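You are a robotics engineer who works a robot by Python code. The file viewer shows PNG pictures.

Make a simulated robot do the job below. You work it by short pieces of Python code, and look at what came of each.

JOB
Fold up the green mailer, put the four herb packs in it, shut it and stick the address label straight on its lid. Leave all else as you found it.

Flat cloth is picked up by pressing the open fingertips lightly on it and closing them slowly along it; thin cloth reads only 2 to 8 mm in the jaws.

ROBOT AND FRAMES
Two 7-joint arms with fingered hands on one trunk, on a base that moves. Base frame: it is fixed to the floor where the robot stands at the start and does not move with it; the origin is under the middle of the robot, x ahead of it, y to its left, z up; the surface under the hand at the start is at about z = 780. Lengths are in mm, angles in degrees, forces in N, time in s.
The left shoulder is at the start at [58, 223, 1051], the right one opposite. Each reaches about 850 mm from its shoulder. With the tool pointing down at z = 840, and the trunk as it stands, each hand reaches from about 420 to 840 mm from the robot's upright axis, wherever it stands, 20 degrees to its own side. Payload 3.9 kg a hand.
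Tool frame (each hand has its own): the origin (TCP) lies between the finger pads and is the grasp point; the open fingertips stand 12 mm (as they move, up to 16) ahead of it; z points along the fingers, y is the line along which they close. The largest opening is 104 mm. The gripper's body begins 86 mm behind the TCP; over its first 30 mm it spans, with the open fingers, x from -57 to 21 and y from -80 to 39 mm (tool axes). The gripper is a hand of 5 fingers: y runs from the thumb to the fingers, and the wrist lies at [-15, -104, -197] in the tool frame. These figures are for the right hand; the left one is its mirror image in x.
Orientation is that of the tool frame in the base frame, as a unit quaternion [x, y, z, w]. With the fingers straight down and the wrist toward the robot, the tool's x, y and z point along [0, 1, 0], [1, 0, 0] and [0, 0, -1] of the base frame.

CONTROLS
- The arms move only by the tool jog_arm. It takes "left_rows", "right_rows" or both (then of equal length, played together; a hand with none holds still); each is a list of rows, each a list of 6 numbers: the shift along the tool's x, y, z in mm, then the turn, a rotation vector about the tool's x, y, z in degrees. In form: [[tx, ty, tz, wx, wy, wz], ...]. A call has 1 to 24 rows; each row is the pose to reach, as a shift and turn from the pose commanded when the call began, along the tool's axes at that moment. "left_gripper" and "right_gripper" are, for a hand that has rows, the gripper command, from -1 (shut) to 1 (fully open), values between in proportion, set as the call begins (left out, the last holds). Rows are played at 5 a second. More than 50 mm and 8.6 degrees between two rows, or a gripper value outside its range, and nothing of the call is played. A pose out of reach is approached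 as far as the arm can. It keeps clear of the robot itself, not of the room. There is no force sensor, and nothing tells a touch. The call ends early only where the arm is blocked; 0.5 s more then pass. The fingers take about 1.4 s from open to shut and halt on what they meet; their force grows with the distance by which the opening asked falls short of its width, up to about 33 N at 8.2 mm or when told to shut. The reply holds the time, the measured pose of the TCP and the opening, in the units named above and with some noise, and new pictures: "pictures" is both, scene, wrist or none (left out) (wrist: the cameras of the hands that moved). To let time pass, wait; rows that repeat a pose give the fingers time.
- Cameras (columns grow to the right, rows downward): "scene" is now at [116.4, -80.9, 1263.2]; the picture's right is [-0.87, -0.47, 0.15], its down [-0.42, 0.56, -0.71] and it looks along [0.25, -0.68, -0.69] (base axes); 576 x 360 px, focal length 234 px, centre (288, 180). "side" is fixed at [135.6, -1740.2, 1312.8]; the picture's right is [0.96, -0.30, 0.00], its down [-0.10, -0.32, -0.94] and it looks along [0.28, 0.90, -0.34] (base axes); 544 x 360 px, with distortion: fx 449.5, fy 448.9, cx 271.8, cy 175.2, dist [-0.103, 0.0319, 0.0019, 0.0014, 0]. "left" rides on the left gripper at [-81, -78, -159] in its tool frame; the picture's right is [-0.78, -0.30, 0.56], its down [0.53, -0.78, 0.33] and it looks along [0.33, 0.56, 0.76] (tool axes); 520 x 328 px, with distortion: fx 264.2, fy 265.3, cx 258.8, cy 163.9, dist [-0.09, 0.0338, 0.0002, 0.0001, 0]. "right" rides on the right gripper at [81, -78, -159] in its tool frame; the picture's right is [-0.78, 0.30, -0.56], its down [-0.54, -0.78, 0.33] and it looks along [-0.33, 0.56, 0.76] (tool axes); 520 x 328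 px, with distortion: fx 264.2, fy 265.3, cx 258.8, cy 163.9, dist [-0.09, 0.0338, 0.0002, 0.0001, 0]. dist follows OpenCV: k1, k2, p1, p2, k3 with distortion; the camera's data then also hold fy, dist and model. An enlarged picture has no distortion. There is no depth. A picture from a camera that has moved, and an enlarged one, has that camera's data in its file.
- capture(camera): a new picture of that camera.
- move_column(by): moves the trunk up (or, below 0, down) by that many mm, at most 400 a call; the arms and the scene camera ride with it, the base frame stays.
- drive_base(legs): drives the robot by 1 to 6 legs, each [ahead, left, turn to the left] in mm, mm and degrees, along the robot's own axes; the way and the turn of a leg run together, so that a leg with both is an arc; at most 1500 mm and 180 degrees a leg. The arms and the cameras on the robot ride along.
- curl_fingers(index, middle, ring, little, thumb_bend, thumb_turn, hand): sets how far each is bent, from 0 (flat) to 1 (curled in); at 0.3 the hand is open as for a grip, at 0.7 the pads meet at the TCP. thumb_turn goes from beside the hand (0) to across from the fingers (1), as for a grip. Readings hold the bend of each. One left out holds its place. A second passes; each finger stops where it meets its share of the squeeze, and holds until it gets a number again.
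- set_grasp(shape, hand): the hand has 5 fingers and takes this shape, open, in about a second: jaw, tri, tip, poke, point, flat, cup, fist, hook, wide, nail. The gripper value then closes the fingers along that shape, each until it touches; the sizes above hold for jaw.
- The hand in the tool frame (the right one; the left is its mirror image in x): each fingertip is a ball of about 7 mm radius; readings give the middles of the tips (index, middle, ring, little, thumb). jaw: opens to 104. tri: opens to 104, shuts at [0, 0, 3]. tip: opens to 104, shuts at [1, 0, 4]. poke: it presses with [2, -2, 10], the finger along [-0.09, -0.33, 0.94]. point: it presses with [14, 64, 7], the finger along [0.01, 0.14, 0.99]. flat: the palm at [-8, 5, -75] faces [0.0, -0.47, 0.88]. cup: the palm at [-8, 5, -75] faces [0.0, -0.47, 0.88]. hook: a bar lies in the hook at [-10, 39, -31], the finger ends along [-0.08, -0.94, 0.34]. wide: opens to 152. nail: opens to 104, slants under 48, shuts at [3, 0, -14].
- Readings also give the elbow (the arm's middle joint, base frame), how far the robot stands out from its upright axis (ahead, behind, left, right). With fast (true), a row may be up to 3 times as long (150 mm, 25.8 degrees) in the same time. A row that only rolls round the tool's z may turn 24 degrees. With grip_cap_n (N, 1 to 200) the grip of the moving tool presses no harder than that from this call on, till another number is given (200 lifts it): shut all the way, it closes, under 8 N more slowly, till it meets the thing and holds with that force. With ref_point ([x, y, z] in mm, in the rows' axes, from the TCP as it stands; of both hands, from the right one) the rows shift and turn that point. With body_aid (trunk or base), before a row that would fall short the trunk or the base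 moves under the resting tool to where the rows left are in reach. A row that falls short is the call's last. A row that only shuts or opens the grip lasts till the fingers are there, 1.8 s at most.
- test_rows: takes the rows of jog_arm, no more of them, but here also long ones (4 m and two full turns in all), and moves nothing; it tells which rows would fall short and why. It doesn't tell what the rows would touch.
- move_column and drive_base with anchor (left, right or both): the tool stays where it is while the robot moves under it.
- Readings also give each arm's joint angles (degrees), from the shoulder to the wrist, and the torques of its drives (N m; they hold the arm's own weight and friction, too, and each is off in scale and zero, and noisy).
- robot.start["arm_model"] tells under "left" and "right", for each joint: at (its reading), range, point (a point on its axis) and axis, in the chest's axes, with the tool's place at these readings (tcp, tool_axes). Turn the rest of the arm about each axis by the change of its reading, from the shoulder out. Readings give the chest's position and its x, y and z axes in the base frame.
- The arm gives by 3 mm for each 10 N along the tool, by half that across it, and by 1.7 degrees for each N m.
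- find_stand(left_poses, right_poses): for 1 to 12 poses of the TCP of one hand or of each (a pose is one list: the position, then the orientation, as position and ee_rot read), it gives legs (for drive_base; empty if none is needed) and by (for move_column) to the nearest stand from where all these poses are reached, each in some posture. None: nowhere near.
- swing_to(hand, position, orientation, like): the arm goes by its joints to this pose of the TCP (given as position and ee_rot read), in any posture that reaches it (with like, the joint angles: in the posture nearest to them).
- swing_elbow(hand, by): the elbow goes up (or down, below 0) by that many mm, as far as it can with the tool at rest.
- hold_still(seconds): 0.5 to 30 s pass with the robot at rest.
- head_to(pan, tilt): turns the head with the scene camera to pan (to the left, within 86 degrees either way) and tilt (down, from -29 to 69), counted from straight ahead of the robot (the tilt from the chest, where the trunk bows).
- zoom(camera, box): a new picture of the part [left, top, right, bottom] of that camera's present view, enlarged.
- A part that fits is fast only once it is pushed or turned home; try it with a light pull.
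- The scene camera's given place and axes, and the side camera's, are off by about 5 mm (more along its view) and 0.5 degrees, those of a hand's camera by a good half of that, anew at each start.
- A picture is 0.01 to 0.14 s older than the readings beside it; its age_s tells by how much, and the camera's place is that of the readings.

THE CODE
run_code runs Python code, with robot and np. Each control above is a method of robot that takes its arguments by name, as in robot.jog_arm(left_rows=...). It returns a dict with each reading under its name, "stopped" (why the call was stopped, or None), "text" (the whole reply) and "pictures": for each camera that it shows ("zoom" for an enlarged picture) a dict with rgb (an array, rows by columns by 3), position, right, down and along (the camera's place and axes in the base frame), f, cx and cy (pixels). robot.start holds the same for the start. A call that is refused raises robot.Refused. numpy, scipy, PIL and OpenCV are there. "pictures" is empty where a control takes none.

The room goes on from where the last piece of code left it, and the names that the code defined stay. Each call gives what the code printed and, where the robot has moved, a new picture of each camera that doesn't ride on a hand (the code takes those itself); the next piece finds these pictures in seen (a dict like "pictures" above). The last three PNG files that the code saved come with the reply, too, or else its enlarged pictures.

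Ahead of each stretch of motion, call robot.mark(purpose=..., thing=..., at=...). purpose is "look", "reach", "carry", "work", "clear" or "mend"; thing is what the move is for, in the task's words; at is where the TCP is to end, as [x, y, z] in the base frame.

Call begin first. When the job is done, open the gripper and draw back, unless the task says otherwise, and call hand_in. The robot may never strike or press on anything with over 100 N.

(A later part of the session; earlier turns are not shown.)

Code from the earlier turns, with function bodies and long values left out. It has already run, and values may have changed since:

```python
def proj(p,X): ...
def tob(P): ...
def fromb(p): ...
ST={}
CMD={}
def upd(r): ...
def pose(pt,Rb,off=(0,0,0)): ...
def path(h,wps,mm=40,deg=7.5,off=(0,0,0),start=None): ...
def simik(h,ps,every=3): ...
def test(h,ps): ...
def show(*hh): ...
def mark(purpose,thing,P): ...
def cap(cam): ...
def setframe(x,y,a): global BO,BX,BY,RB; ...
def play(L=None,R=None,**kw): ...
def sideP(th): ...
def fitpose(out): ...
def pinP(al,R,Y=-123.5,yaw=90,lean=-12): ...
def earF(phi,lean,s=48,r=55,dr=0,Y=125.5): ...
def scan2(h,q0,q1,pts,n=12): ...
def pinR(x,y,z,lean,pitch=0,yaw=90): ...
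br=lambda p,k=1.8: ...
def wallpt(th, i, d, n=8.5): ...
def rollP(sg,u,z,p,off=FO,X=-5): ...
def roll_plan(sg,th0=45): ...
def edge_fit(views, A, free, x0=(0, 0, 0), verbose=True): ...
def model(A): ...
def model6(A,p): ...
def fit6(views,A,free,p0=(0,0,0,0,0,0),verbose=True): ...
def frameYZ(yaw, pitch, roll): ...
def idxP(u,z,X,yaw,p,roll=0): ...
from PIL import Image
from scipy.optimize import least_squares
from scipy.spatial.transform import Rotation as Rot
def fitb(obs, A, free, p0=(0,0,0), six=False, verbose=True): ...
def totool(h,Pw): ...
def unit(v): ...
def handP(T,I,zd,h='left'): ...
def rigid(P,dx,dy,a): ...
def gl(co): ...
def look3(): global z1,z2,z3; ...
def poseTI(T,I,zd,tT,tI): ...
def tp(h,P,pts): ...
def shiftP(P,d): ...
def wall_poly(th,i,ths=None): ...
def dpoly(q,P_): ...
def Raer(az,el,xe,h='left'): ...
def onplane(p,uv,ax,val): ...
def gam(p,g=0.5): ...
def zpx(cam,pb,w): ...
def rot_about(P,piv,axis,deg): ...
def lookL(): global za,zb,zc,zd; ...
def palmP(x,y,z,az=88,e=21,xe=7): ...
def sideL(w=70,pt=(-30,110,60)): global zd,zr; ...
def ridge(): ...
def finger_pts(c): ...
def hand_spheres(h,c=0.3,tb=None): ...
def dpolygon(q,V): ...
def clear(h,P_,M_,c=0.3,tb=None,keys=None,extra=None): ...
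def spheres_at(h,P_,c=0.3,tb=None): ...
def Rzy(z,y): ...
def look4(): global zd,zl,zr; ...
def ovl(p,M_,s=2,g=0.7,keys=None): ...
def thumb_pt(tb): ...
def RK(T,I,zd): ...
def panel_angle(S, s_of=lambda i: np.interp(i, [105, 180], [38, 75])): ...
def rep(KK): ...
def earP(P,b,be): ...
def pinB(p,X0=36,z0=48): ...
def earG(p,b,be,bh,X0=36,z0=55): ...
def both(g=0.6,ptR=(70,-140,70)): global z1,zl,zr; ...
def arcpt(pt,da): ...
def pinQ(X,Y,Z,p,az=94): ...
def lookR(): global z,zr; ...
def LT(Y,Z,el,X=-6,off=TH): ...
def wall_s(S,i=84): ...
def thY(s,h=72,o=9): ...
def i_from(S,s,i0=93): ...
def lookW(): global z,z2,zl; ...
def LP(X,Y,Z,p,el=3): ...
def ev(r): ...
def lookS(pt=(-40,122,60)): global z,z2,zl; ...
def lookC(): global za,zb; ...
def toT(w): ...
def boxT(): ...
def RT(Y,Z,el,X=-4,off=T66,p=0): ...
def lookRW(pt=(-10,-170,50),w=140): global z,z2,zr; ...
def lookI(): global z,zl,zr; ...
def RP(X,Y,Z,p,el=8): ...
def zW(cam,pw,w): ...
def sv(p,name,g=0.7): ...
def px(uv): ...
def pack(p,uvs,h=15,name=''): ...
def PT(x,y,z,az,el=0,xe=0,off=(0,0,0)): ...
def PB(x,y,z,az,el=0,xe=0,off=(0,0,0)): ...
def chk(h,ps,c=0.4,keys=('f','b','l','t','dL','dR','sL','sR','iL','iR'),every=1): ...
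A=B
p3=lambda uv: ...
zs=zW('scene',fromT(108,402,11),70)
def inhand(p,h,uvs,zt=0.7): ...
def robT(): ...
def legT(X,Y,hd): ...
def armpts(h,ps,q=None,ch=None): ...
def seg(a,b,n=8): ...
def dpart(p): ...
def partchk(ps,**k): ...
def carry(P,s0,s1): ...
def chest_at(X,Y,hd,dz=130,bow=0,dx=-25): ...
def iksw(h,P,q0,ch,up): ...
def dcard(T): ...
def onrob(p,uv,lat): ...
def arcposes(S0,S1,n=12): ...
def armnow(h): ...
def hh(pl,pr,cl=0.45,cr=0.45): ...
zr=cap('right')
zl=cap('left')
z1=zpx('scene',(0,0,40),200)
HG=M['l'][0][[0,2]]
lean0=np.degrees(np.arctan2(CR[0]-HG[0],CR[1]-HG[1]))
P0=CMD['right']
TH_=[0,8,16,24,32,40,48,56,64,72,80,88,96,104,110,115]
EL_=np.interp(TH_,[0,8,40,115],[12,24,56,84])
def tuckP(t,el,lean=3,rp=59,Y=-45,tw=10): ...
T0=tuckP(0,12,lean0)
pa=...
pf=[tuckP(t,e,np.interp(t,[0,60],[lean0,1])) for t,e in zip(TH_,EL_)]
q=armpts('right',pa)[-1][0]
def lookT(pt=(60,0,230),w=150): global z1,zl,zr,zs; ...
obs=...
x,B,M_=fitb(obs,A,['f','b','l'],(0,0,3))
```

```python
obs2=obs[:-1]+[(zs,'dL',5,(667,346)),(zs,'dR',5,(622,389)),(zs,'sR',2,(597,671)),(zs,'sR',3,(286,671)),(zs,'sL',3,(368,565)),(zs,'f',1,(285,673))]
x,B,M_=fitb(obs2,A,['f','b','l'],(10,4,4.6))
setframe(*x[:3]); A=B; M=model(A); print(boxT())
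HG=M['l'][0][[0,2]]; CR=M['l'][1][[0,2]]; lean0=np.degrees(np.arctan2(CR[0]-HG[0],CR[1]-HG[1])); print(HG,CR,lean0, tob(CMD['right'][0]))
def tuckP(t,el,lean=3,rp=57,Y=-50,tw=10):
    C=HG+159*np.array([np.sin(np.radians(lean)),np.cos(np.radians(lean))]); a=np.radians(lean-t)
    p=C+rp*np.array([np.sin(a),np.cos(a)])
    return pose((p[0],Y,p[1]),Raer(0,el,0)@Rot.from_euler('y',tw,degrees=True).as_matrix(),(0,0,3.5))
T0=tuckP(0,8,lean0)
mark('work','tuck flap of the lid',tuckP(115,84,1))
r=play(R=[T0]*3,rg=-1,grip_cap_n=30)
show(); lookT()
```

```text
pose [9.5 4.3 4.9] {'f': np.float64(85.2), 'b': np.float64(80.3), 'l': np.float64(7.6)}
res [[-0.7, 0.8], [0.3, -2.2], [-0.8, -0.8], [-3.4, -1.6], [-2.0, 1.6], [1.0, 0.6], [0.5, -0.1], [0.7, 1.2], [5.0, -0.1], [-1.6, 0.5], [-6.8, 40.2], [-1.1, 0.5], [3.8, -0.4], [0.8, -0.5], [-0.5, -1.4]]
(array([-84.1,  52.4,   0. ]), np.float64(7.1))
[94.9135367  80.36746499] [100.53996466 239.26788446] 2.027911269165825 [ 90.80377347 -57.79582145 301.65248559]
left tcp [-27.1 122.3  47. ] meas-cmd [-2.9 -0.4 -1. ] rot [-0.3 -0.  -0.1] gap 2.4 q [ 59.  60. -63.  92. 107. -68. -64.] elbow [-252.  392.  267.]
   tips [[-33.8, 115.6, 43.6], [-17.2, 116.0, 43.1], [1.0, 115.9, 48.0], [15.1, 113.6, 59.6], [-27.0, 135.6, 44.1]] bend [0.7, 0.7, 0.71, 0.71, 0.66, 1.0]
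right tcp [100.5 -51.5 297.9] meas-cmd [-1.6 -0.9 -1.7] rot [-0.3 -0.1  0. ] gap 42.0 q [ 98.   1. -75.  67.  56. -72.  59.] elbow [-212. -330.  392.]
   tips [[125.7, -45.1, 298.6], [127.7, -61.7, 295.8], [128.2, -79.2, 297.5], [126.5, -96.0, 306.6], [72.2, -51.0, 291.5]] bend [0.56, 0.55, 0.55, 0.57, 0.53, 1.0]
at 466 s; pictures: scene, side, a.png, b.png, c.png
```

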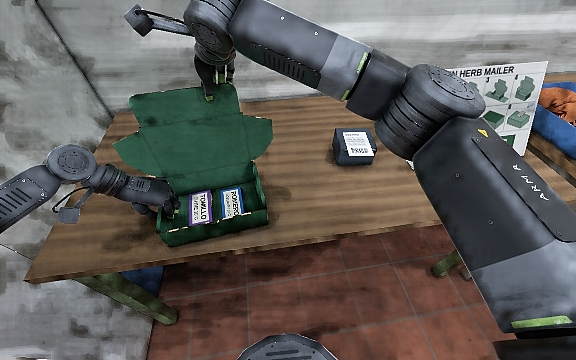

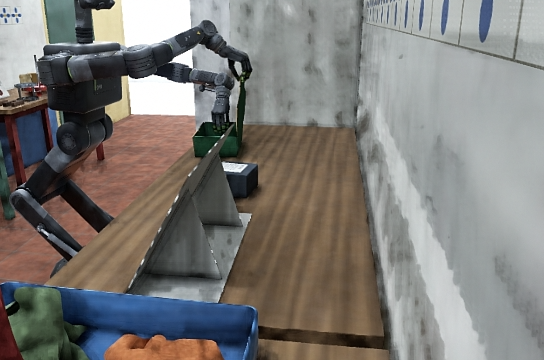

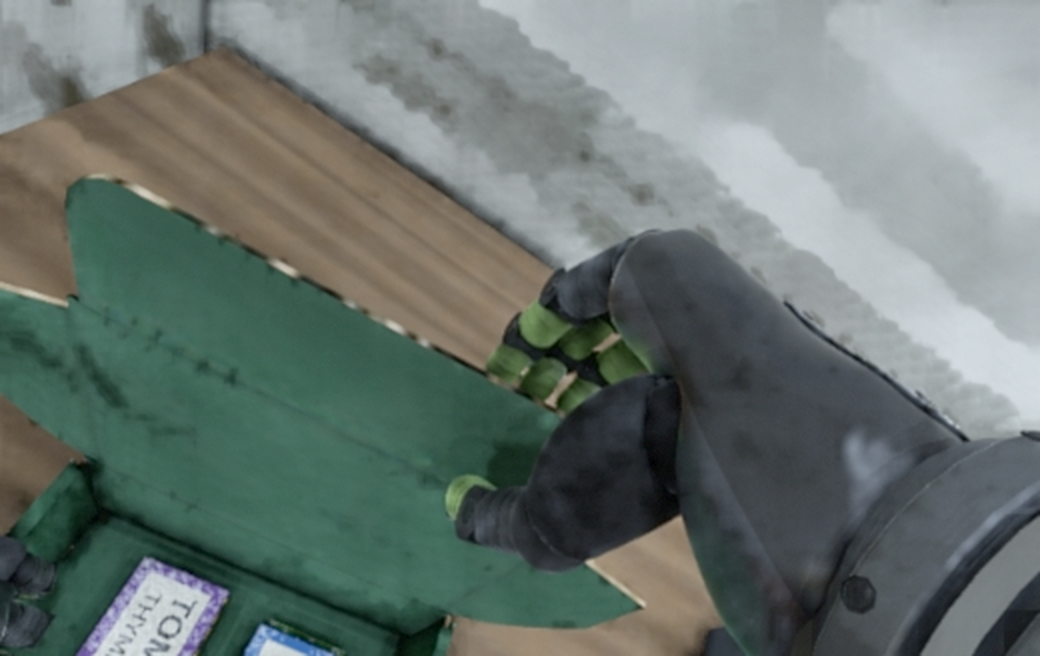

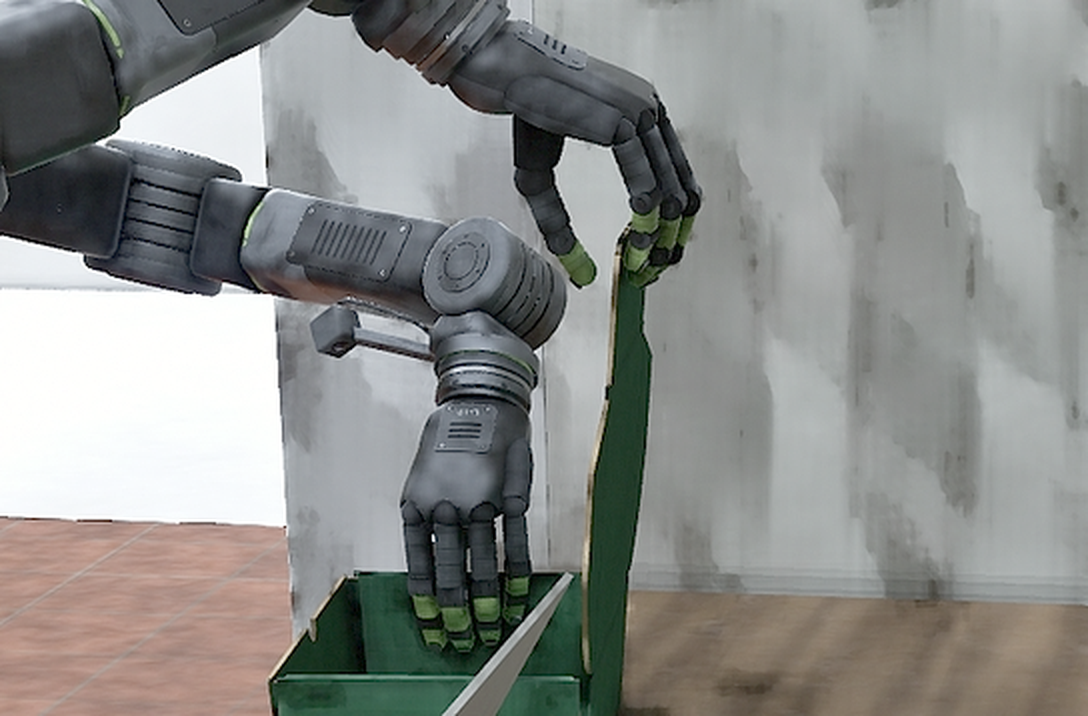

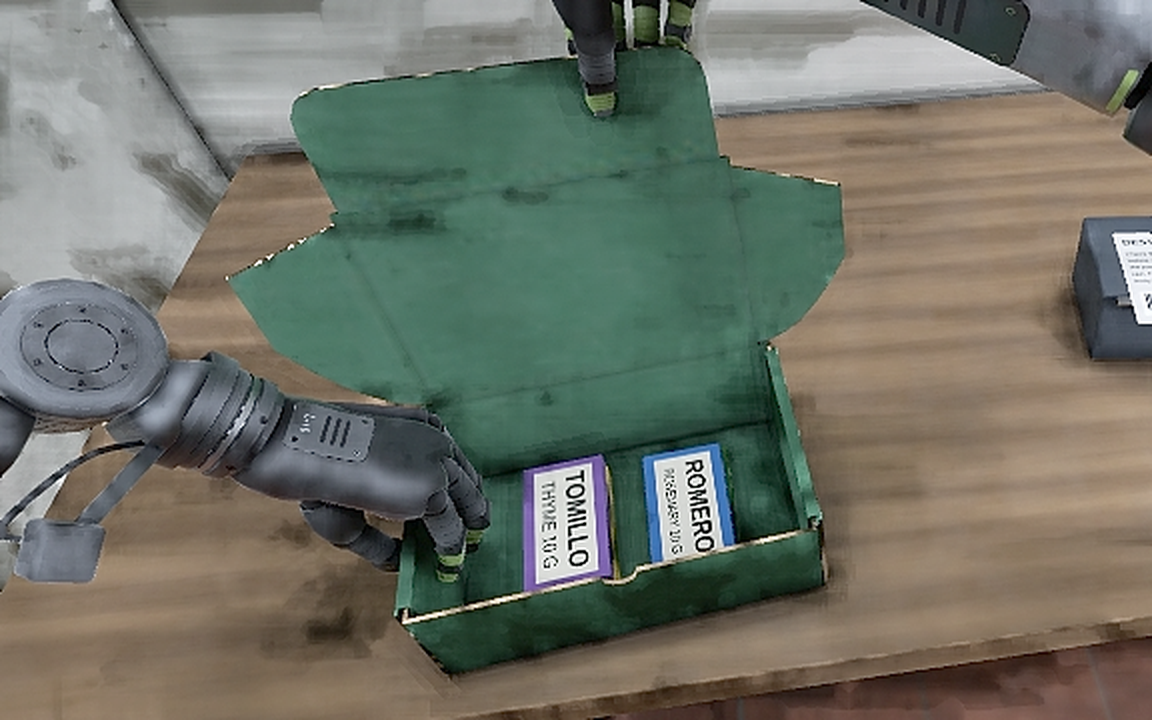

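```python
r=upd(robot.capture(camera='right')); show('right')
lookT()
A['b']=88.0
Image.fromarray(ovl(z1,M,keys=['base','f','b','l','t','sL','sR','dL','dR'])).save('c.png')
```

```text
right tcp [100.5 -51.5 297.9] meas-cmd [-1.6 -0.9 -1.7] rot [-0.3 -0.1  0. ] gap 42.0 q [ 98.   1. -75.  67.  56. -72.  59.] elbow [-212. -330.  392.]
   tips [[125.7, -45.1, 298.6], [127.7, -61.7, 295.8], [128.2, -79.2, 297.5], [126.5, -96.0, 306.6], [72.2, -51.0, 291.5]] bend [0.56, 0.55, 0.55, 0.57, 0.53, 1.0]
at 466 s; pictures: a.png, b.png, c.png
```

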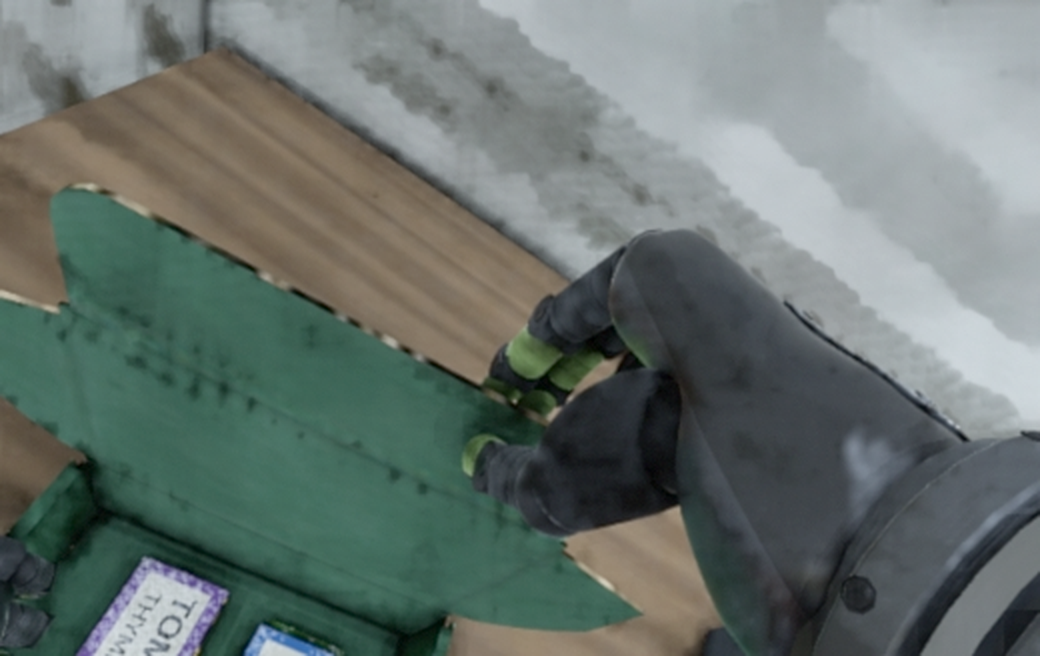

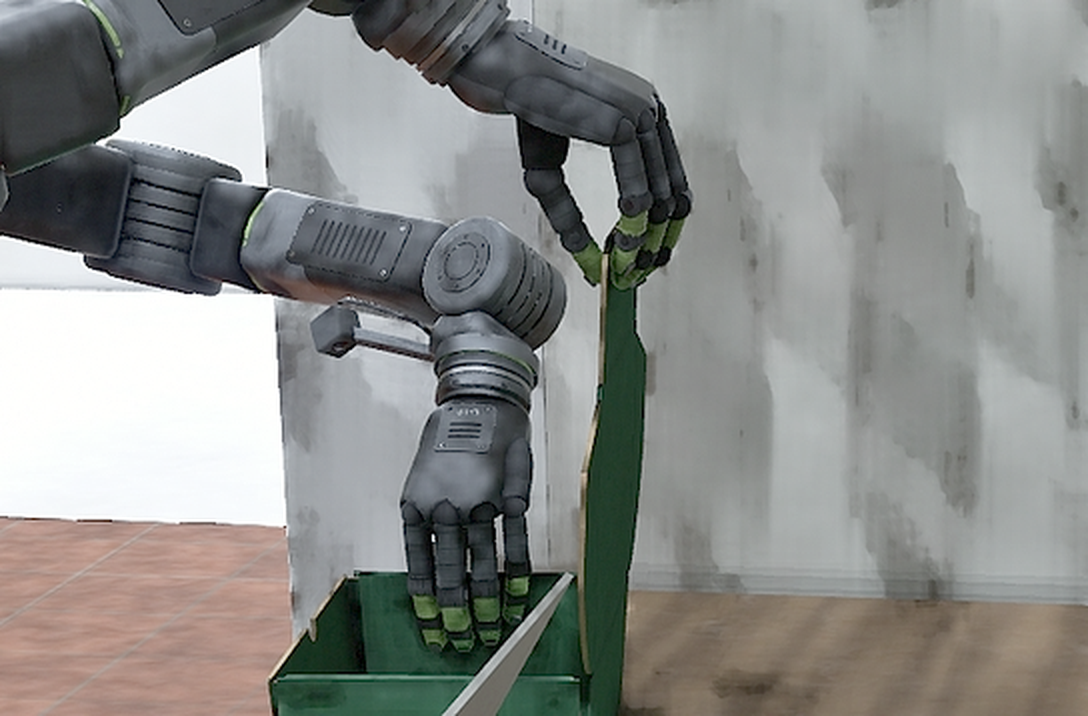

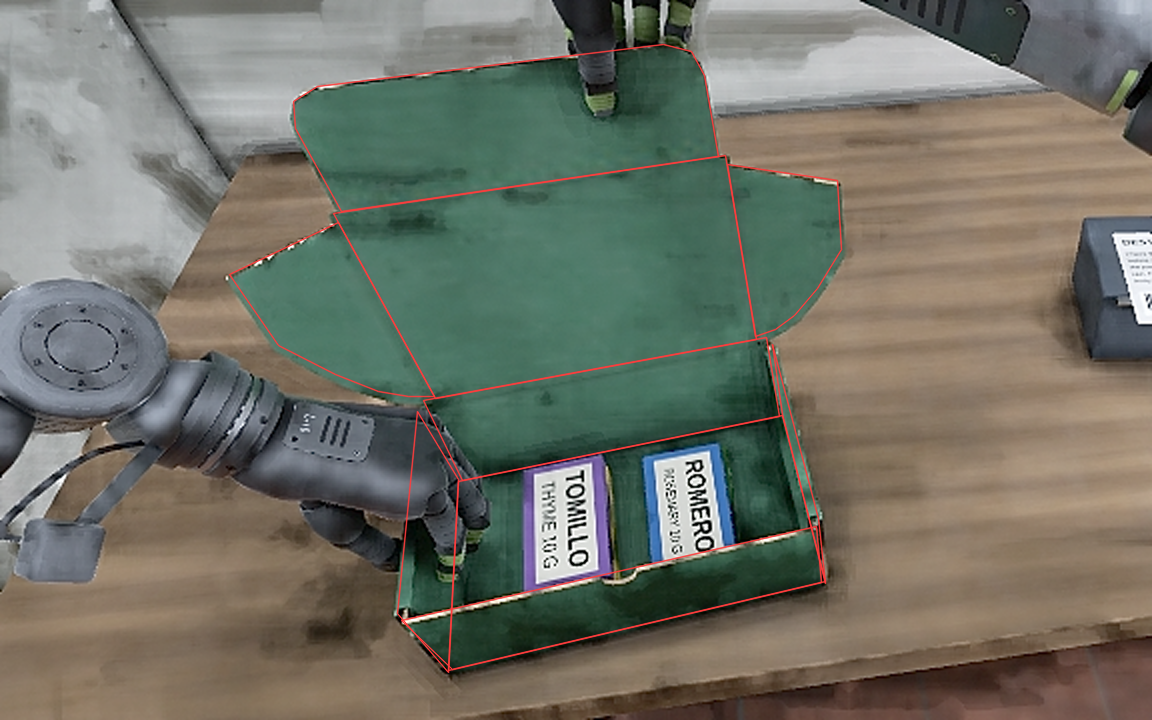

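```python
HG=np.array([83.6,81.5]); lean0=4.9; A['b']=88.5; A['l']=-3.4; M=model(A)
TH_=[0,0,6,13,20,27,34,42,50,58,66,74,82,90,98,105,111,115]; EL_=[8,15,22,29,36,43,50,56]+list(np.interp(TH_[8:],[42,115],[56,84]))
pf=[tuckP(t,e,np.interp(t,[0,60],[lean0,1]),rp=56.5) for t,e in zip(TH_,EL_)]
r=play(R=pf[1:8])
show(); lookT()
```

```text
left tcp [-27.1 122.8  47. ] meas-cmd [-3.   0.1 -1. ] rot [-0.4  0.1  0. ] gap 2.3 q [ 59.  60. -62.  91. 107. -68. -64.] elbow [-255.  395.  266.]
   tips [[-33.4, 117.8, 43.3], [-17.2, 116.5, 43.1], [0.9, 116.4, 47.9], [15.1, 114.2, 59.5], [-26.0, 135.7, 43.7]] bend [0.7, 0.7, 0.71, 0.71, 0.66, 1.0]
right tcp [ 47.7 -50.1 288.8] meas-cmd [-2.9  0.5  3.1] rot [-0.5 -0.2  0.5] gap 0.4 q [ 87.  13. -92. 106. -11. -74.  98.] elbow [-228. -400.  322.]
   tips [[53.8, -42.3, 292.7], [53.7, -58.0, 290.2], [55.4, -77.0, 288.4], [49.6, -95.3, 297.7], [44.8, -48.6, 281.3]] bend [0.7, 0.71, 0.71, 0.7, 0.69, 1.0]
at 468 s; pictures: scene, side, a.png, b.png, c.png
```

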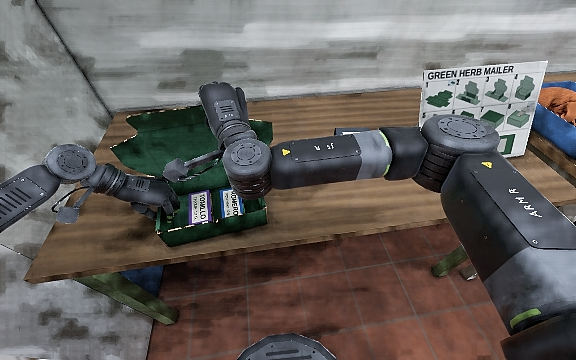

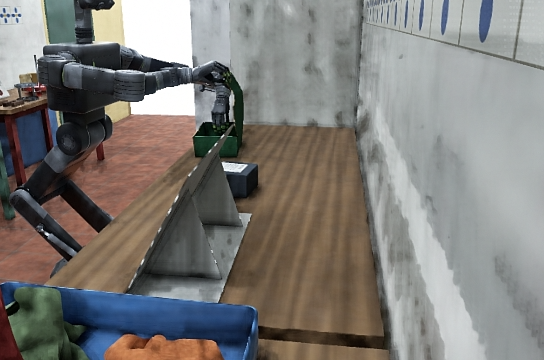

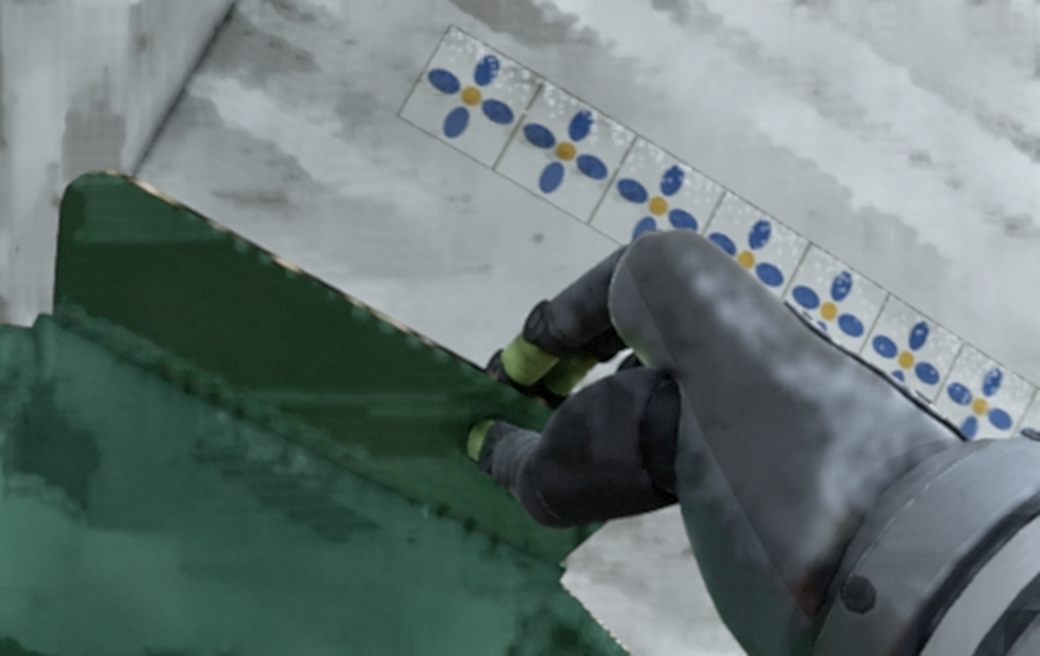

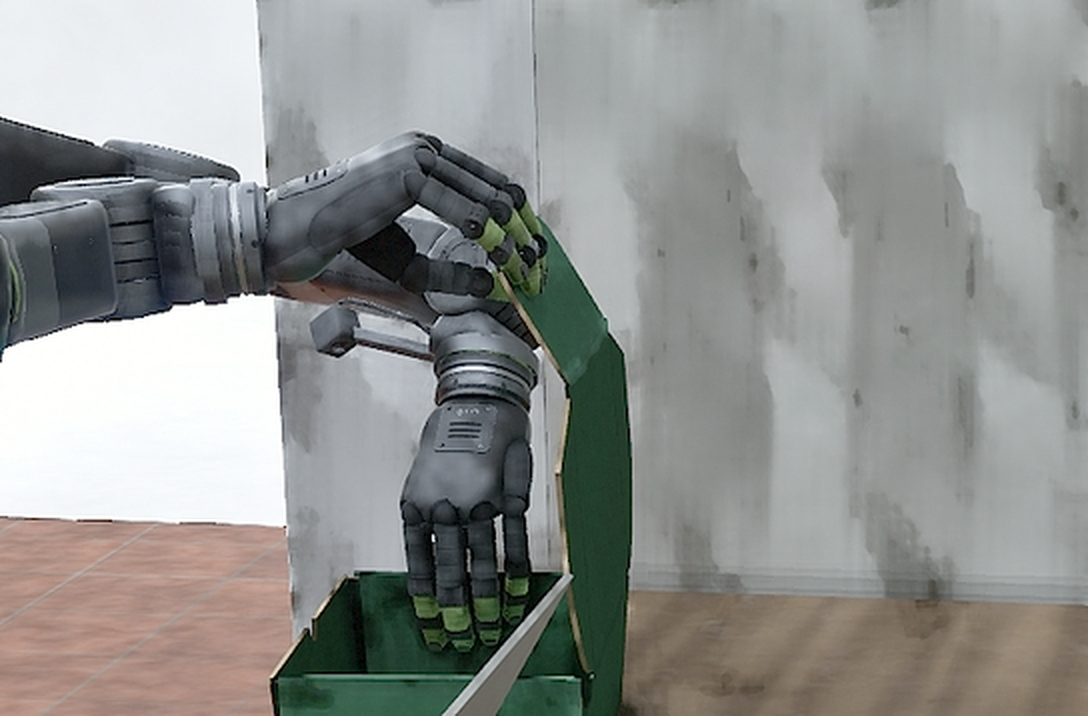

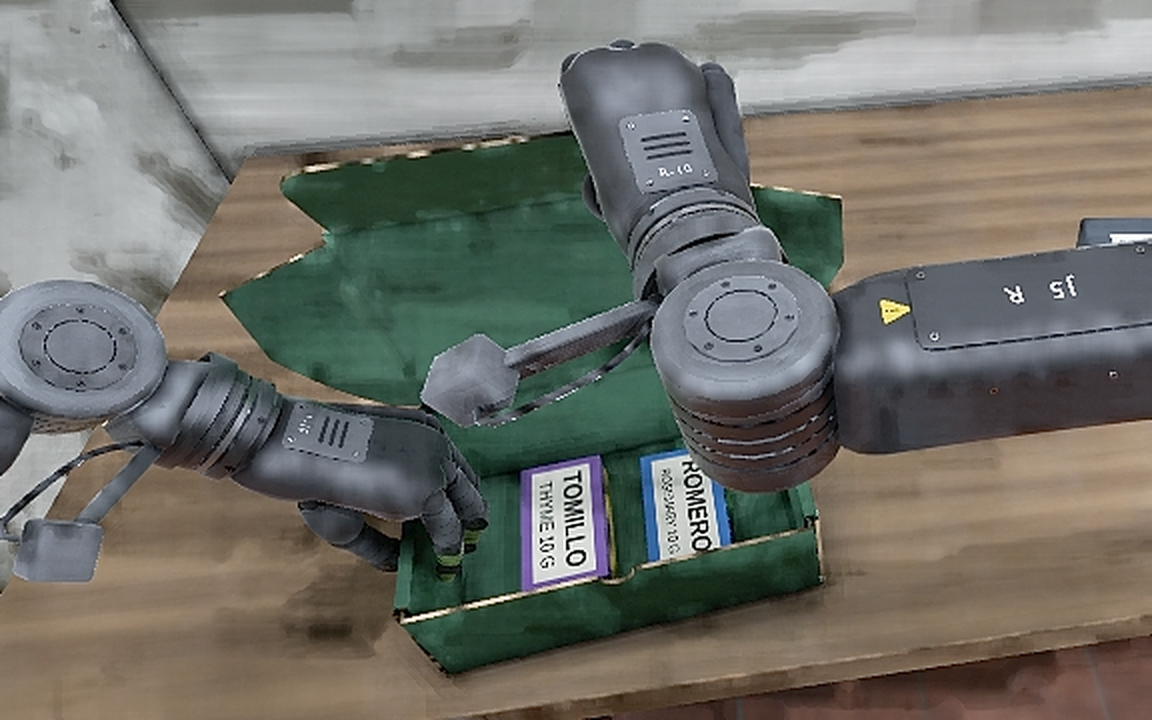

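```python
r=play(R=pf[8:])
show(); lookT()
```

```text
left tcp [-27.6 121.6  48.7] meas-cmd [-3.4 -1.1  0.7] rot [-0.5 -0.1 -0.2] gap 2.4 q [ 59.  60. -62.  92. 107. -68. -64.] elbow [-253.  395.  268.]
   tips [[-32.8, 115.3, 44.5], [-17.7, 115.3, 44.9], [0.5, 115.1, 49.7], [14.6, 112.9, 61.3], [-26.4, 134.4, 45.4]] bend [0.7, 0.7, 0.71, 0.71, 0.66, 1.0]
right tcp [ 28.4 -49.9 225.7] meas-cmd [-3.   0.7  7.8] rot [-0.3 -2.  -0.3] gap 1.2 q [  74.    9. -108.   92.  -59.  -85.  118.] elbow [-242. -373.  242.]
   tips [[31.0, -44.5, 230.6], [34.0, -58.8, 231.9], [34.9, -76.9, 230.6], [23.6, -94.2, 229.0], [28.9, -49.7, 217.1]] bend [0.71, 0.7, 0.7, 0.72, 0.69, 1.0]
at 471 s; pictures: scene, side, a.png, b.png, c.png
```

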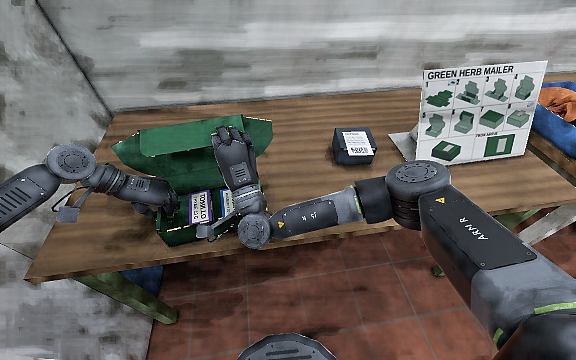

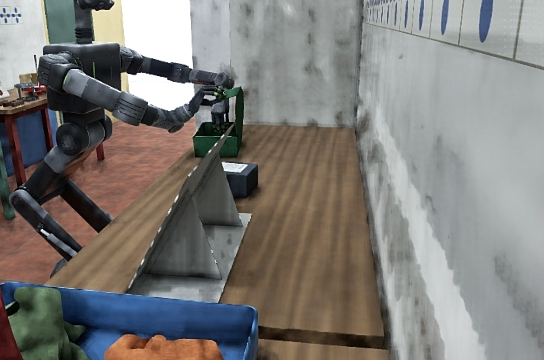

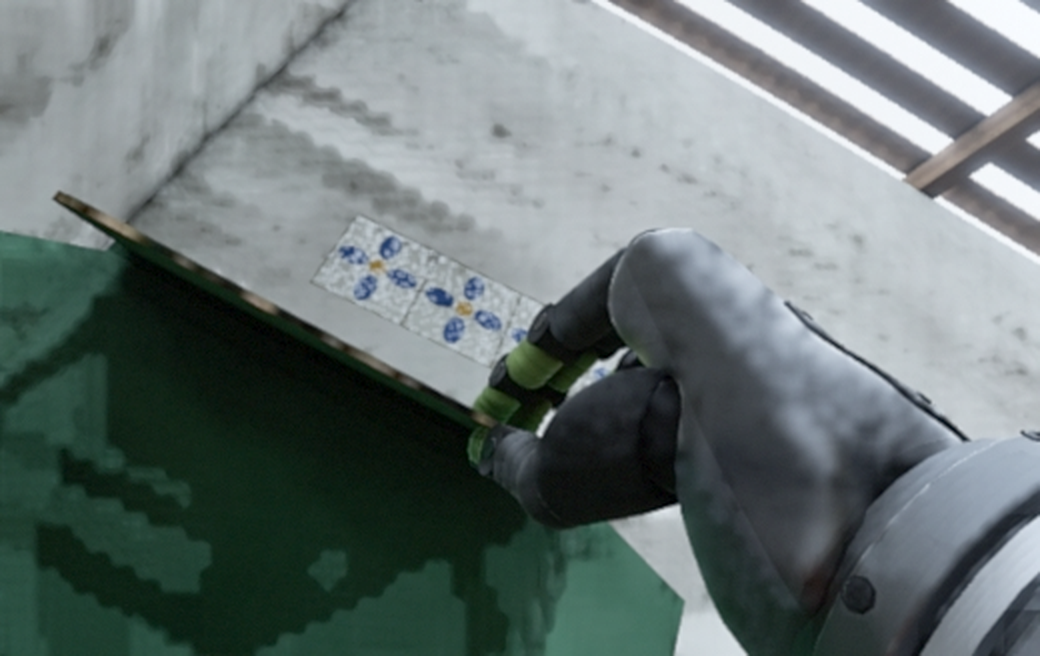

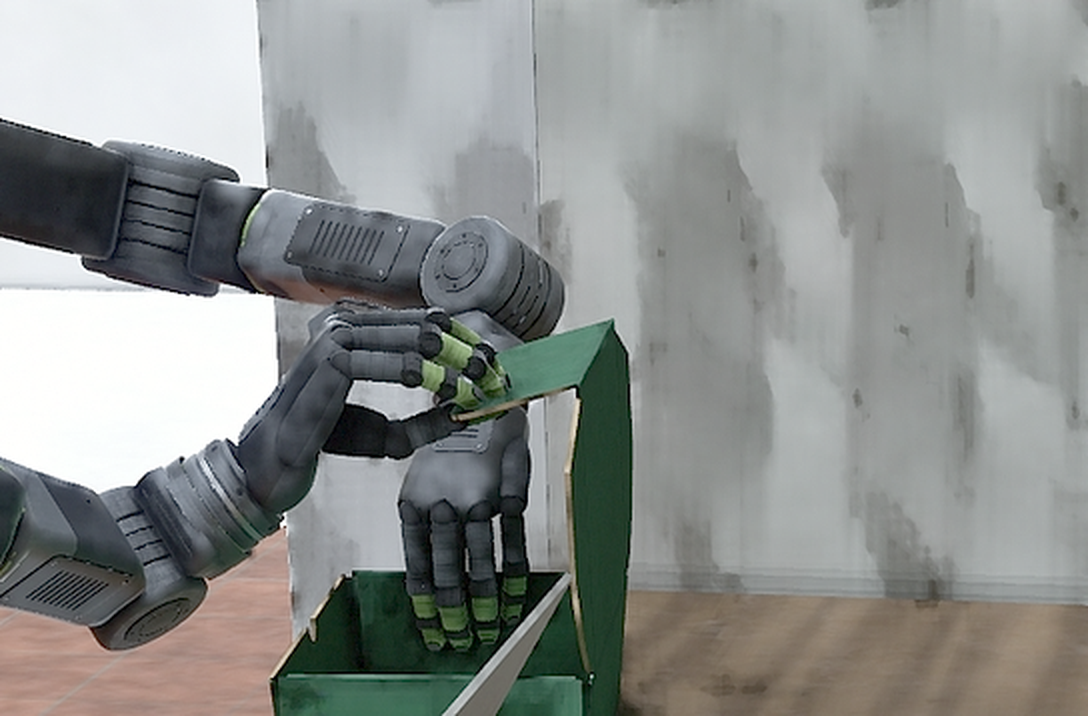

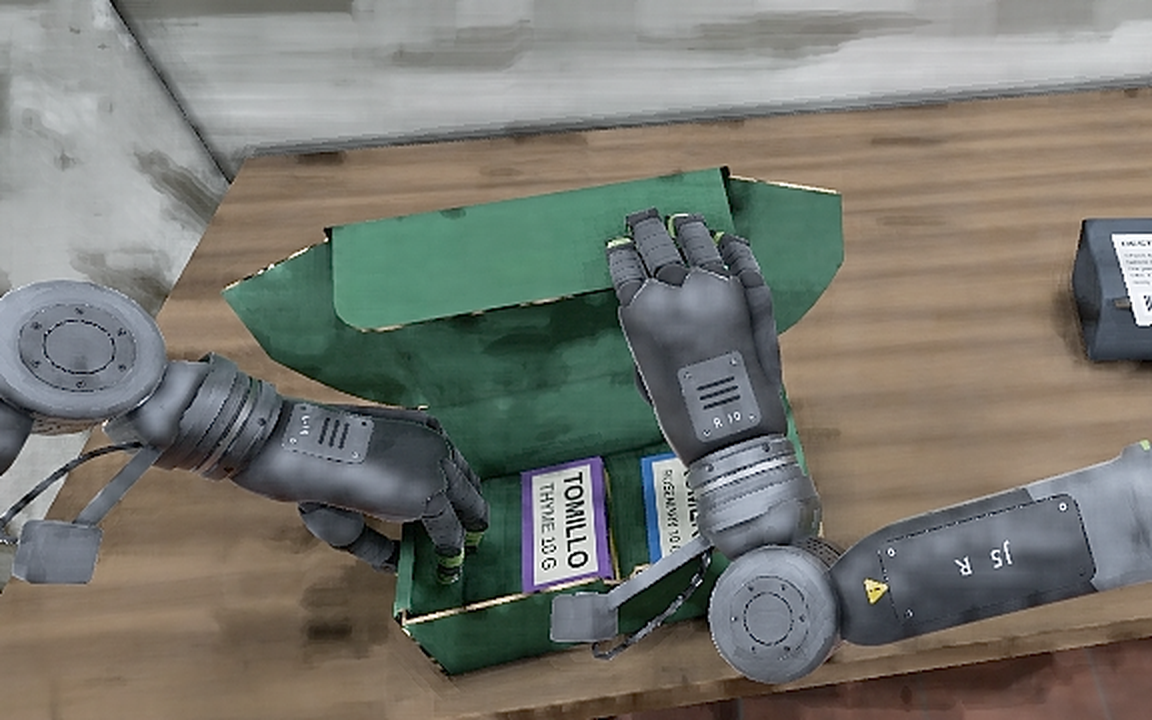

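```python
def fitA(obs,A,free,**k):
    def f(x):
        B=dict(A); B.update(zip(free,x)); M=model(B); r=[]
        for p,k_,i,uv in obs:
            P=fromb(M[k_][i]); q=np.array(proj(p,P)).ravel()[:2]; d=np.linalg.norm(P-np.array(p['position'])); r+=list((q-px(uv))*d/p['f'])
        return np.array(r)
    so=least_squares(f,[A[k] for k in free],loss='soft_l1',f_scale=2); B=dict(A); B.update(zip(free,so.x))
    print({k:round(B[k],1) for k in free},np.round(so.fun.reshape(-1,2),1).tolist()); return B
A['t']=105
B=fitA([(z1,'l',1,(726,169)),(z1,'l',2,(327,230)),(z1,'dL',5,(222,293)),(z1,'dR',5,(841,193)),(z1,'t',4,(372,331)),(zs,'t',0,(578,388)),(zs,'t',3,(453,415))],A,['l','t'])
print(ST['right_joint torques'])
```

```text
{'l': np.float64(1.5), 't': np.float64(105.0)} [[1.4, -0.0], [0.4, -1.0], [0.1, -2.4], [-0.1, -0.4], [2.4, -1.1], [-0.9, -1.0], [-3.8, 0.3]]
[7.37, 0.07, 1.27, 0.92, 2.01, 1.26, 0.29]
at 471 s; pictures: none, as the robot has not moved
```

```python
A=B; A['t']=62; M=model(A)
SG={'left':1,'right':-1}
def flap_pt(h,a,s,d,phi,n=0):
    """point on a dust flap: a along lid, s from flap hinge, d fold, phi lid angle over horizontal, n offset along outer normal"""
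    sg=SG[h]; ph=np.radians(phi); d=np.radians(d)
    u=np.array([-np.cos(ph),0,np.sin(ph)]); w=np.array([-np.sin(ph),0,-np.cos(ph)]); y=np.array([0,sg,0.])
    return np.array([HG[0],0,HG[1]])+a*u+117*y+s*(np.cos(d)*y+np.sin(d)*w)+n*(np.sin(d)*y-np.cos(d)*w)
def RD(h,az,xe=55,el=0): return Raer(SG[h]*az,el,-SG[h]*xe)
def DP(h,d,az,phi=90,a=114,s=52): return pose(flap_pt(h,a,s,d,phi),RD(h,az),(0,0,3.5))
preL=DP('left',0,5); preR=DP('right',0,5)
print(tob(preL[0]),tob(preL[0]+preL[1]@np.array([15,-104,-197])),tob(preR[0]+preR[1]@np.array([-15,-104,-197])))
PL0=CMD['left']; PR0=CMD['right']
pl=[PL0,PL0]+path('left',[shiftP(PL0,(0,0,62)),pose((-15,205,160),Raer(-50,0,-20)),shiftP(preL,(-35,70,15)),shiftP(preL,(0,45,15))],mm=40,deg=8)
pr=[PR0,shiftP(PR0,(0,0,10))]+path('right',[shiftP(tuckP(90,76,1),(-25,0,5)),pose((-25,-120,240),Raer(0,52,0)@Rot.from_euler('y',25,degrees=True).as_matrix()),shiftP(preR,(-40,-65,25)),shiftP(preR,(0,-45,15))],mm=40,deg=8,start=shiftP(PR0,(0,0,10)))
chk('left',pl,0.44); print(); chk('right',pr,0.44); o=partchk(pl+[preL]); simik('left',pl+[preL],4); simik('right',pr+[preR],4); print(hh(pl,pr))
```

```text
[ 83.35012168 171.85612223 197.50751753] [-35.06856368 332.12171198 298.21479482] [ -35.06856368 -332.12171198  298.21479482]

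0 [ 31. -51. 218.] {'t': (-5, 11), 'Z': (84, 39)}
1 [ 31. -51. 228.] {'t': (-8, 23), 'Z': (94, 39)}
2 [  1. -51. 247.] {'t': (1, 11), 'Z': (143, 39)}
3 [ -5. -68. 245.] {'t': (-3, 17), 'Z': (161, 39)}
4 [-12. -85. 244.] {'t': (-4, 11), 'Z': (180, 39)}
5 [ -18. -103.  242.] {'t': (4, 5), 'Z': (197, 39)}
6 [ -25. -120.  240.] {'t': (13, 5), 'Z': (198, 24)}
[(109, 0), (109, 0), (106, 0), (104, 0), (100, 0), (98, 0), (97, 0), (93, 0), (89, 0), (87, 0), (83, 0), (78, 0), (74, 0), (71, 0), (68, 0), (64, 0), (61, 0), (59, 0), (60, 0), (62, 0), (64, 0), (71, 0), (84, 0)]
0 [ 60.  60. -63.  91. 106. -69. -64.] 0.0 elbow [-251.  395.  264.] wrist [ -0. 225. 245.]
4 [ 66.  63. -60.  93. 110. -74. -54.] 0.0 elbow [-255.  407.  289.] wrist [ -1. 243. 312.]
8 [ 66.  71. -59.  92. 115. -70. -35.] 0.0 elbow [-287.  433.  309.] wrist [-11. 308. 330.]
12 [ 64.  78. -58.  89. 122. -62. -18.] 0.0 elbow [-316.  450.  323.] wrist [-26. 365. 334.]
16 [ 59.  84. -59.  90. 132. -46.  -3.] 0.0 elbow [-345.  463.  336.] wrist [-49. 398. 320.]
20 [ 60.  84. -60.  92. 129. -33.  18.] 0.0 elbow [-346.  464.  336.] wrist [-53. 390. 313.]
22 [ 64.  77. -65.  94. 114. -28.  32.] 0.0 elbow [-314.  449.  319.] wrist [-36. 332. 298.]
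0 [  74.    9. -108.   92.  -58.  -84.  118.] 0.0 elbow [-242. -374.  242.] wrist [-170. -100.  134.]
4 [  80.   24. -102.  118.  -34.  -75.  112.] 0.0 elbow [-263. -453.  286.] wrist [-223. -158.  229.]
8 [ 89.  42. -99. 121.  -7. -46. 121.] 0.0 elbow [-320. -531.  336.] wrist [-196. -259.  288.]
12 [ 107.   44. -116.  103.   29.  -11.  124.] 0.0 elbow [-336. -541.  411.] wrist [-120. -350.  319.]
16 [ 89.  38. -91.  80. 111. -25.  40.] 0.0 elbow [-304. -516.  338.] wrist [ -36. -377.  313.]
17 [ 91.  33. -98.  81. 104. -19.  51.] 0.0 elbow [-285. -497.  347.] wrist [ -36. -332.  298.]
[123, 124, 133, 138, 167, 195, 226, 250, 275, 302, 330, 352, 374, 395, 418, 414, 411, 419, 428, 434, 421, 408]
at 471 s; pictures: none, as the robot has not moved
```

```python
XE=38
def RD(h,az,xe=None,el=0): return Raer(SG[h]*az,el,-SG[h]*(XE if xe is None else xe))
def DP(h,d,az,phi=90,a=112,s=49): return pose(flap_pt(h,a,s,d,phi),RD(h,az),(0,0,3.5))
preL=DP('left',0,5); preR=DP('right',0,5)
pl=[PL0,PL0]+path('left',[shiftP(PL0,(0,0,62)),pose((-15,165,180),Raer(-50,0,-15)),shiftP(preL,(-45,30,40)),shiftP(preL,(0,30,36))],mm=40,deg=8)
pr=[PR0,shiftP(PR0,(-3,0,10))]+path('right',[shiftP(tuckP(90,76,1),(-40,0,5)),pose((-35,-120,245),Raer(0,45,0)@Rot.from_euler('y',22,degrees=True).as_matrix()),shiftP(preR,(-45,-36,40)),shiftP(preR,(0,-30,36))],mm=40,deg=8,start=shiftP(PR0,(-3,0,10)))
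chk('left',pl,0.44); print(); chk('right',pr,0.44); o=partchk(pl+[preL]); simik('left',pl+[preL],4); simik('right',pr+[preR],4)
IXT={'left':np.array([-6,41,3.5]),'right':np.array([6,41,3.5])}
def DI(h,d,az,phi,a=116,s=38,xe=None): return pose(flap_pt(h,a,s,d,phi,8.3),RD(h,az,xe),IXT[h])
seq=[('p',0,15,90),('p',20,35,90),('p',45,55,90),('p',65,65,90),('i',70,55,90),('i',82,30,90),('i',94,0,90),('i',94,-3,70),('i',94,-3,50),('i',94,-3,32)]
for h,p0 in(('left',pl),('right',pr)):
    ps=[DP(h,d,az,ph) if k=='p' else DI(h,d,az,ph) for k,d,az,ph in seq]
    o=armpts(h,ps,q=armpts(h,p0)[-1][0])
    for (k,d,az,ph),P,(q,e,T) in zip(seq,ps,o):
        B=dict(A); B.update(dL=d,dR=d,l=180-88.5-ph); Mt=model(B)
        print(h,k,d,az,ph,tob(P[0]).round(),q.round(),round(e),round(min(dpart(p) for p in seg(T[2],T[3])+seg(T[3],T[5]))),clear(h,P,Mt,0.7 if k=='p' else 0.44,keys=['f','l','t','d'+h[0].upper(),'s'+h[0].upper()]))
print(hh([DP('left',65,65)],[DP('right',65,65)],0.7,0.7),hh([DI('left',70,55,90)],[DI('right',70,55,90)]))
```

```text
10 [ -8. 169. 187.] {'dL': (14, 21), 'Z': (171, 17)}
11 [ -2. 173. 194.] {'dL': (8, 22), 'Z': (178, 17)}
12 [  5. 177. 201.] {'dL': (10, 22), 'Z': (184, 17)}
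13 [ 12. 182. 208.] {'dL': (7, 16), 'Z': (190, 17)}
14 [ 18. 186. 215.] {'dL': (11, 10), 'Z': (195, 17)}
15 [ 25. 190. 222.] {'dL': (8, 11), 'Z': (201, 17)}
16 [ 32. 194. 229.] {'dL': (9, 11), 'Z': (206, 17)}

0 [ 31. -51. 218.] {'t': (-5, 11), 'Z': (84, 39)}
1 [ 28. -51. 228.] {'t': (-8, 4), 'Z': (94, 39)}
2 [  7. -51. 238.] {'t': (-7, 5), 'Z': (118, 39)}
3 [-14. -51. 247.] {'t': (9, 11), 'Z': (143, 39)}
4 [-18. -64. 247.] {'t': (7, 17), 'Z': (164, 39)}
5 [-22. -78. 246.] {'t': (6, 11), 'Z': (185, 39)}
6 [-27. -92. 246.] {'t': (9, 11), 'Z': (202, 24)}
7 [ -31. -106.  245.] {'t': (12, 5), 'Z': (204, 24)}
[(109, 0), (109, 0), (106, 0), (104, 0), (100, 0), (97, 0), (96, 0), (96, 0), (93, 0), (92, 0), (91, 0), (92, 0), (89, 0), (88, 0), (88, 0), (89, 0), (91, 0), (93, 0), (87, 0), (87, 0), (92, 0)]
0 [ 60.  60. -63.  91. 106. -69. -64.] 0.0 elbow [-251.  395.  264.] wrist [ -0. 225. 245.]
4 [ 66.  63. -60.  94. 109. -73. -52.] 0.0 elbow [-254.  407.  290.] wrist [ -4. 238. 317.]
8 [ 69.  71. -59.  98. 109. -68. -22.] 0.0 elbow [-284.  432.  315.] wrist [-26. 279. 356.]
12 [ 69.  78. -58. 100. 107. -57.   4.] 0.0 elbow [-314.  450.  330.] wrist [-47. 313. 371.]
16 [ 69.  83. -59. 105.  97. -47.  38.] 0.0 elbow [-339.  461.  343.] wrist [-72. 323. 379.]
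20 [ 68.  74. -61.  98.  85. -44.  51.] 0.0 elbow [-296.  439.  318.] wrist [-32. 292. 342.]
0 [  74.    9. -108.   92.  -58.  -84.  118.] 0.0 elbow [-242. -374.  242.] wrist [-170. -100.  134.]
4 [  78.   17. -103.  115.  -40.  -84.  107.] 0.0 elbow [-249. -418.  269.] wrist [-232. -121.  214.]
8 [ 87.  35. -96. 127.  -7. -65. 108.] 0.0 elbow [-293. -504.  325.] wrist [-234. -208.  296.]
12 [100.  41. -97. 109.  46. -39.  95.] 0.0 elbow [-317. -528.  387.] wrist [-138. -285.  363.]
16 [ 98.  32. -93.  81.  89. -39.  59.] 0.0 elbow [-282. -493.  381.] wrist [ -32. -322.  378.]
17 [ 95.  29. -96.  82.  82. -35.  66.] 0.0 elbow [-270. -478.  366.] wrist [ -32. -292.  342.]
left p 0 15 90 [ 83. 168. 196.] [ 66.  75. -60. 105.  68. -46.  72.] 0 96 {'dL': (-7, 17), 'Z': (171, 17)}
left p 20 35 90 [ 66. 165. 196.] [ 64.  73. -58. 117.  44. -63. 108.] 0 105 {'dL': (-7, 17), 'Z': (171, 17)}
left p 45 55 90 [ 47. 153. 196.] [ 65.  64. -60. 124.  32. -91. 130.] 0 99 {'dL': (-6, 17), 'Z': (171, 17)}
left p 65 65 90 [ 37. 139. 196.] [  67.   56.  -61.  124.   28. -106.  138.] 0 118 {'dL': (-2, 11), 'Z': (171, 17)}
left i 70 55 90 [ 22. 108. 197.] [  67.   57.  -62.  129.   30. -100.  134.] 0 115 {'dL': (0, 5), 'Z': (171, 17)}
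left i 82 30 90 [  8. 116. 197.] [ 64.  74. -60. 130.  41. -68. 114.] 0 106 {'dL': (0, 5), 'Z': (171, 17)}
left i 94 0 90 [  4. 130. 197.] [ 61.  81. -57. 116.  80. -42.  59.] 0 109 {'dL': (-1, 5), 'Z': (171, 17)}
left i 94 -3 70 [-33. 132. 176.] [ 58.  87. -60. 121.  82. -35.  57.] 0 119 {'dL': (-1, 5), 'Z': (151, 17)}
left i 94 -3 50 [-61. 132. 145.] [ 54.  90. -64. 126.  74. -28.  62.] 0 132 {'dL': (-1, 5), 'Z': (119, 17)}
left i 94 -3 32 [-76. 132. 109.] [ 50.  91. -68. 127.  63. -22.  69.] 0 136 {'dL': (-1, 5), 'sL': (9, 11), 'Z': (84, 17)}
right p 0 15 90 [  83. -168.  196.] [ 93.  29. -93.  87.  63. -42.  89.] 0 740 {'dR': (-7, 17), 'Z': (171, 17)}
right p 20 35 90 [  66. -165.  196.] [ 92.  27. -91.  98.  42. -63. 121.] 0 690 {'dR': (-7, 17), 'Z': (171, 17)}
right p 45 55 90 [  47. -153.  196.] [ 92.  18. -91. 100.  37. -87. 142.] 0 623 {'dR': (-6, 17), 'Z': (171, 17)}
right p 65 65 90 [  37. -139.  196.] [ 92.  11. -91.  97.  38. -98. 150.] 0 581 {'dR': (-2, 11), 'Z': (171, 17)}
right i 70 55 90 [  22. -108.  197.] [ 92.  12. -91. 102.  37. -93. 147.] 0 582 {'dR': (0, 5), 'Z': (171, 17)}
right i 82 30 90 [   8. -116.  197.] [ 92.  25. -92. 109.  40. -68. 126.] 0 662 {'dR': (0, 5), 'Z': (171, 17)}
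right i 94 0 90 [   4. -130.  197.] [ 90.  34. -88. 100.  68. -42.  77.] 0 739 {'dR': (-1, 5), 'Z': (171, 17)}
right i 94 -3 70 [ -33. -132.  176.] [ 88.  38. -89. 107.  65. -40.  78.] 0 750 {'dR': (-1, 5), 'Z': (151, 17)}
right i 94 -3 50 [ -61. -132.  145.] [ 83.  41. -90. 113.  56. -40.  84.] 0 753 {'dR': (-1, 5), 'Z': (119, 17)}
right i 94 -3 32 [ -76. -132.  109.] [ 77.  41. -90. 114.  49. -39.  86.] 0 755 {'dR': (-1, 5), 'sR': (9, 11), 'Z': (84, 17)}
[100] [65]
at 471 s; pictures: none, as the robot has not moved
```

```python
pl=[PL0,PL0]+path('left',[shiftP(PL0,(0,0,62)),pose((-25,165,185),Raer(-50,0,-15)),shiftP(preL,(-55,32,48)),shiftP(preL,(0,30,40))],mm=40,deg=8)
pr=[PR0,shiftP(PR0,(-3,0,10))]+path('right',[shiftP(tuckP(90,76,1),(-45,0,5)),pose((-42,-120,245),Raer(0,45,0)@Rot.from_euler('y',22,degrees=True).as_matrix()),shiftP(preR,(-55,-36,48)),shiftP(preR,(0,-30,40))],mm=40,deg=8,start=shiftP(PR0,(-3,0,10)))
chk('left',pl,0.44); chk('right',pr[3:],0.44)
mark('clear','tuck flap of the lid',pr[4])
r=play(L=pl[:4],R=pr[:4],lg=0.1,rg=0.3)
mark('reach','dust flaps of the lid',pr[-1])
r=play(L=pl[4:],R=pr[4:],lg=0.3)
show()
def lookD(pt=(30,0,170),w=170):
    global zr,zs,z1,zl
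    zr=cap('right'); zl=cap('left'); zs=zpx('side',pt,w); z1=zpx('scene',(30,0,140),300)
    Image.fromarray(np.hstack([gam(zl,0.65),gam(zr,0.65)])).resize((1560,492),Image.LANCZOS).save('a.png'); sv(zs,'b.png',0.6); sv(z1,'c.png')
lookD()
```

```text
0 [-19. -51. 247.] {'t': (13, 11), 'Z': (143, 39)}
1 [-24. -64. 247.] {'t': (12, 17), 'Z': (164, 39)}
2 [-28. -78. 246.] {'t': (12, 11), 'Z': (185, 39)}
3 [-33. -92. 246.] {'t': (15, 11), 'Z': (202, 24)}
left tcp [ 84.5 198.6 234.3] meas-cmd [ 1.1  0.4 -2. ] rot [-0.2  0.1  0.1] gap 68.2 q [ 70.  76. -58.  96.  92. -50.  45.] elbow [-304.  441.  332.]
   tips [[125.8, 195.1, 234.5], [123.6, 208.3, 224.1], [123.5, 223.2, 218.1], [124.1, 243.0, 218.4], [42.5, 192.3, 232.4]] bend [0.44, 0.44, 0.44, 0.44, 0.44, 0.99]
right tcp [  82.7 -197.3  234.6] meas-cmd [-0.7  0.9 -1.7] rot [-0.1 -0.  -0.1] gap 67.9 q [102.  32. -98.  82.  91. -36.  60.] elbow [-283. -494.  398.]
   tips [[124.7, -193.7, 235.2], [122.4, -206.7, 225.2], [123.6, -222.8, 218.5], [121.3, -242.5, 217.6], [40.6, -191.3, 232.2]] bend [0.44, 0.44, 0.44, 0.44, 0.44, 0.99]
at 477 s; pictures: scene, side, a.png, b.png, c.png
```

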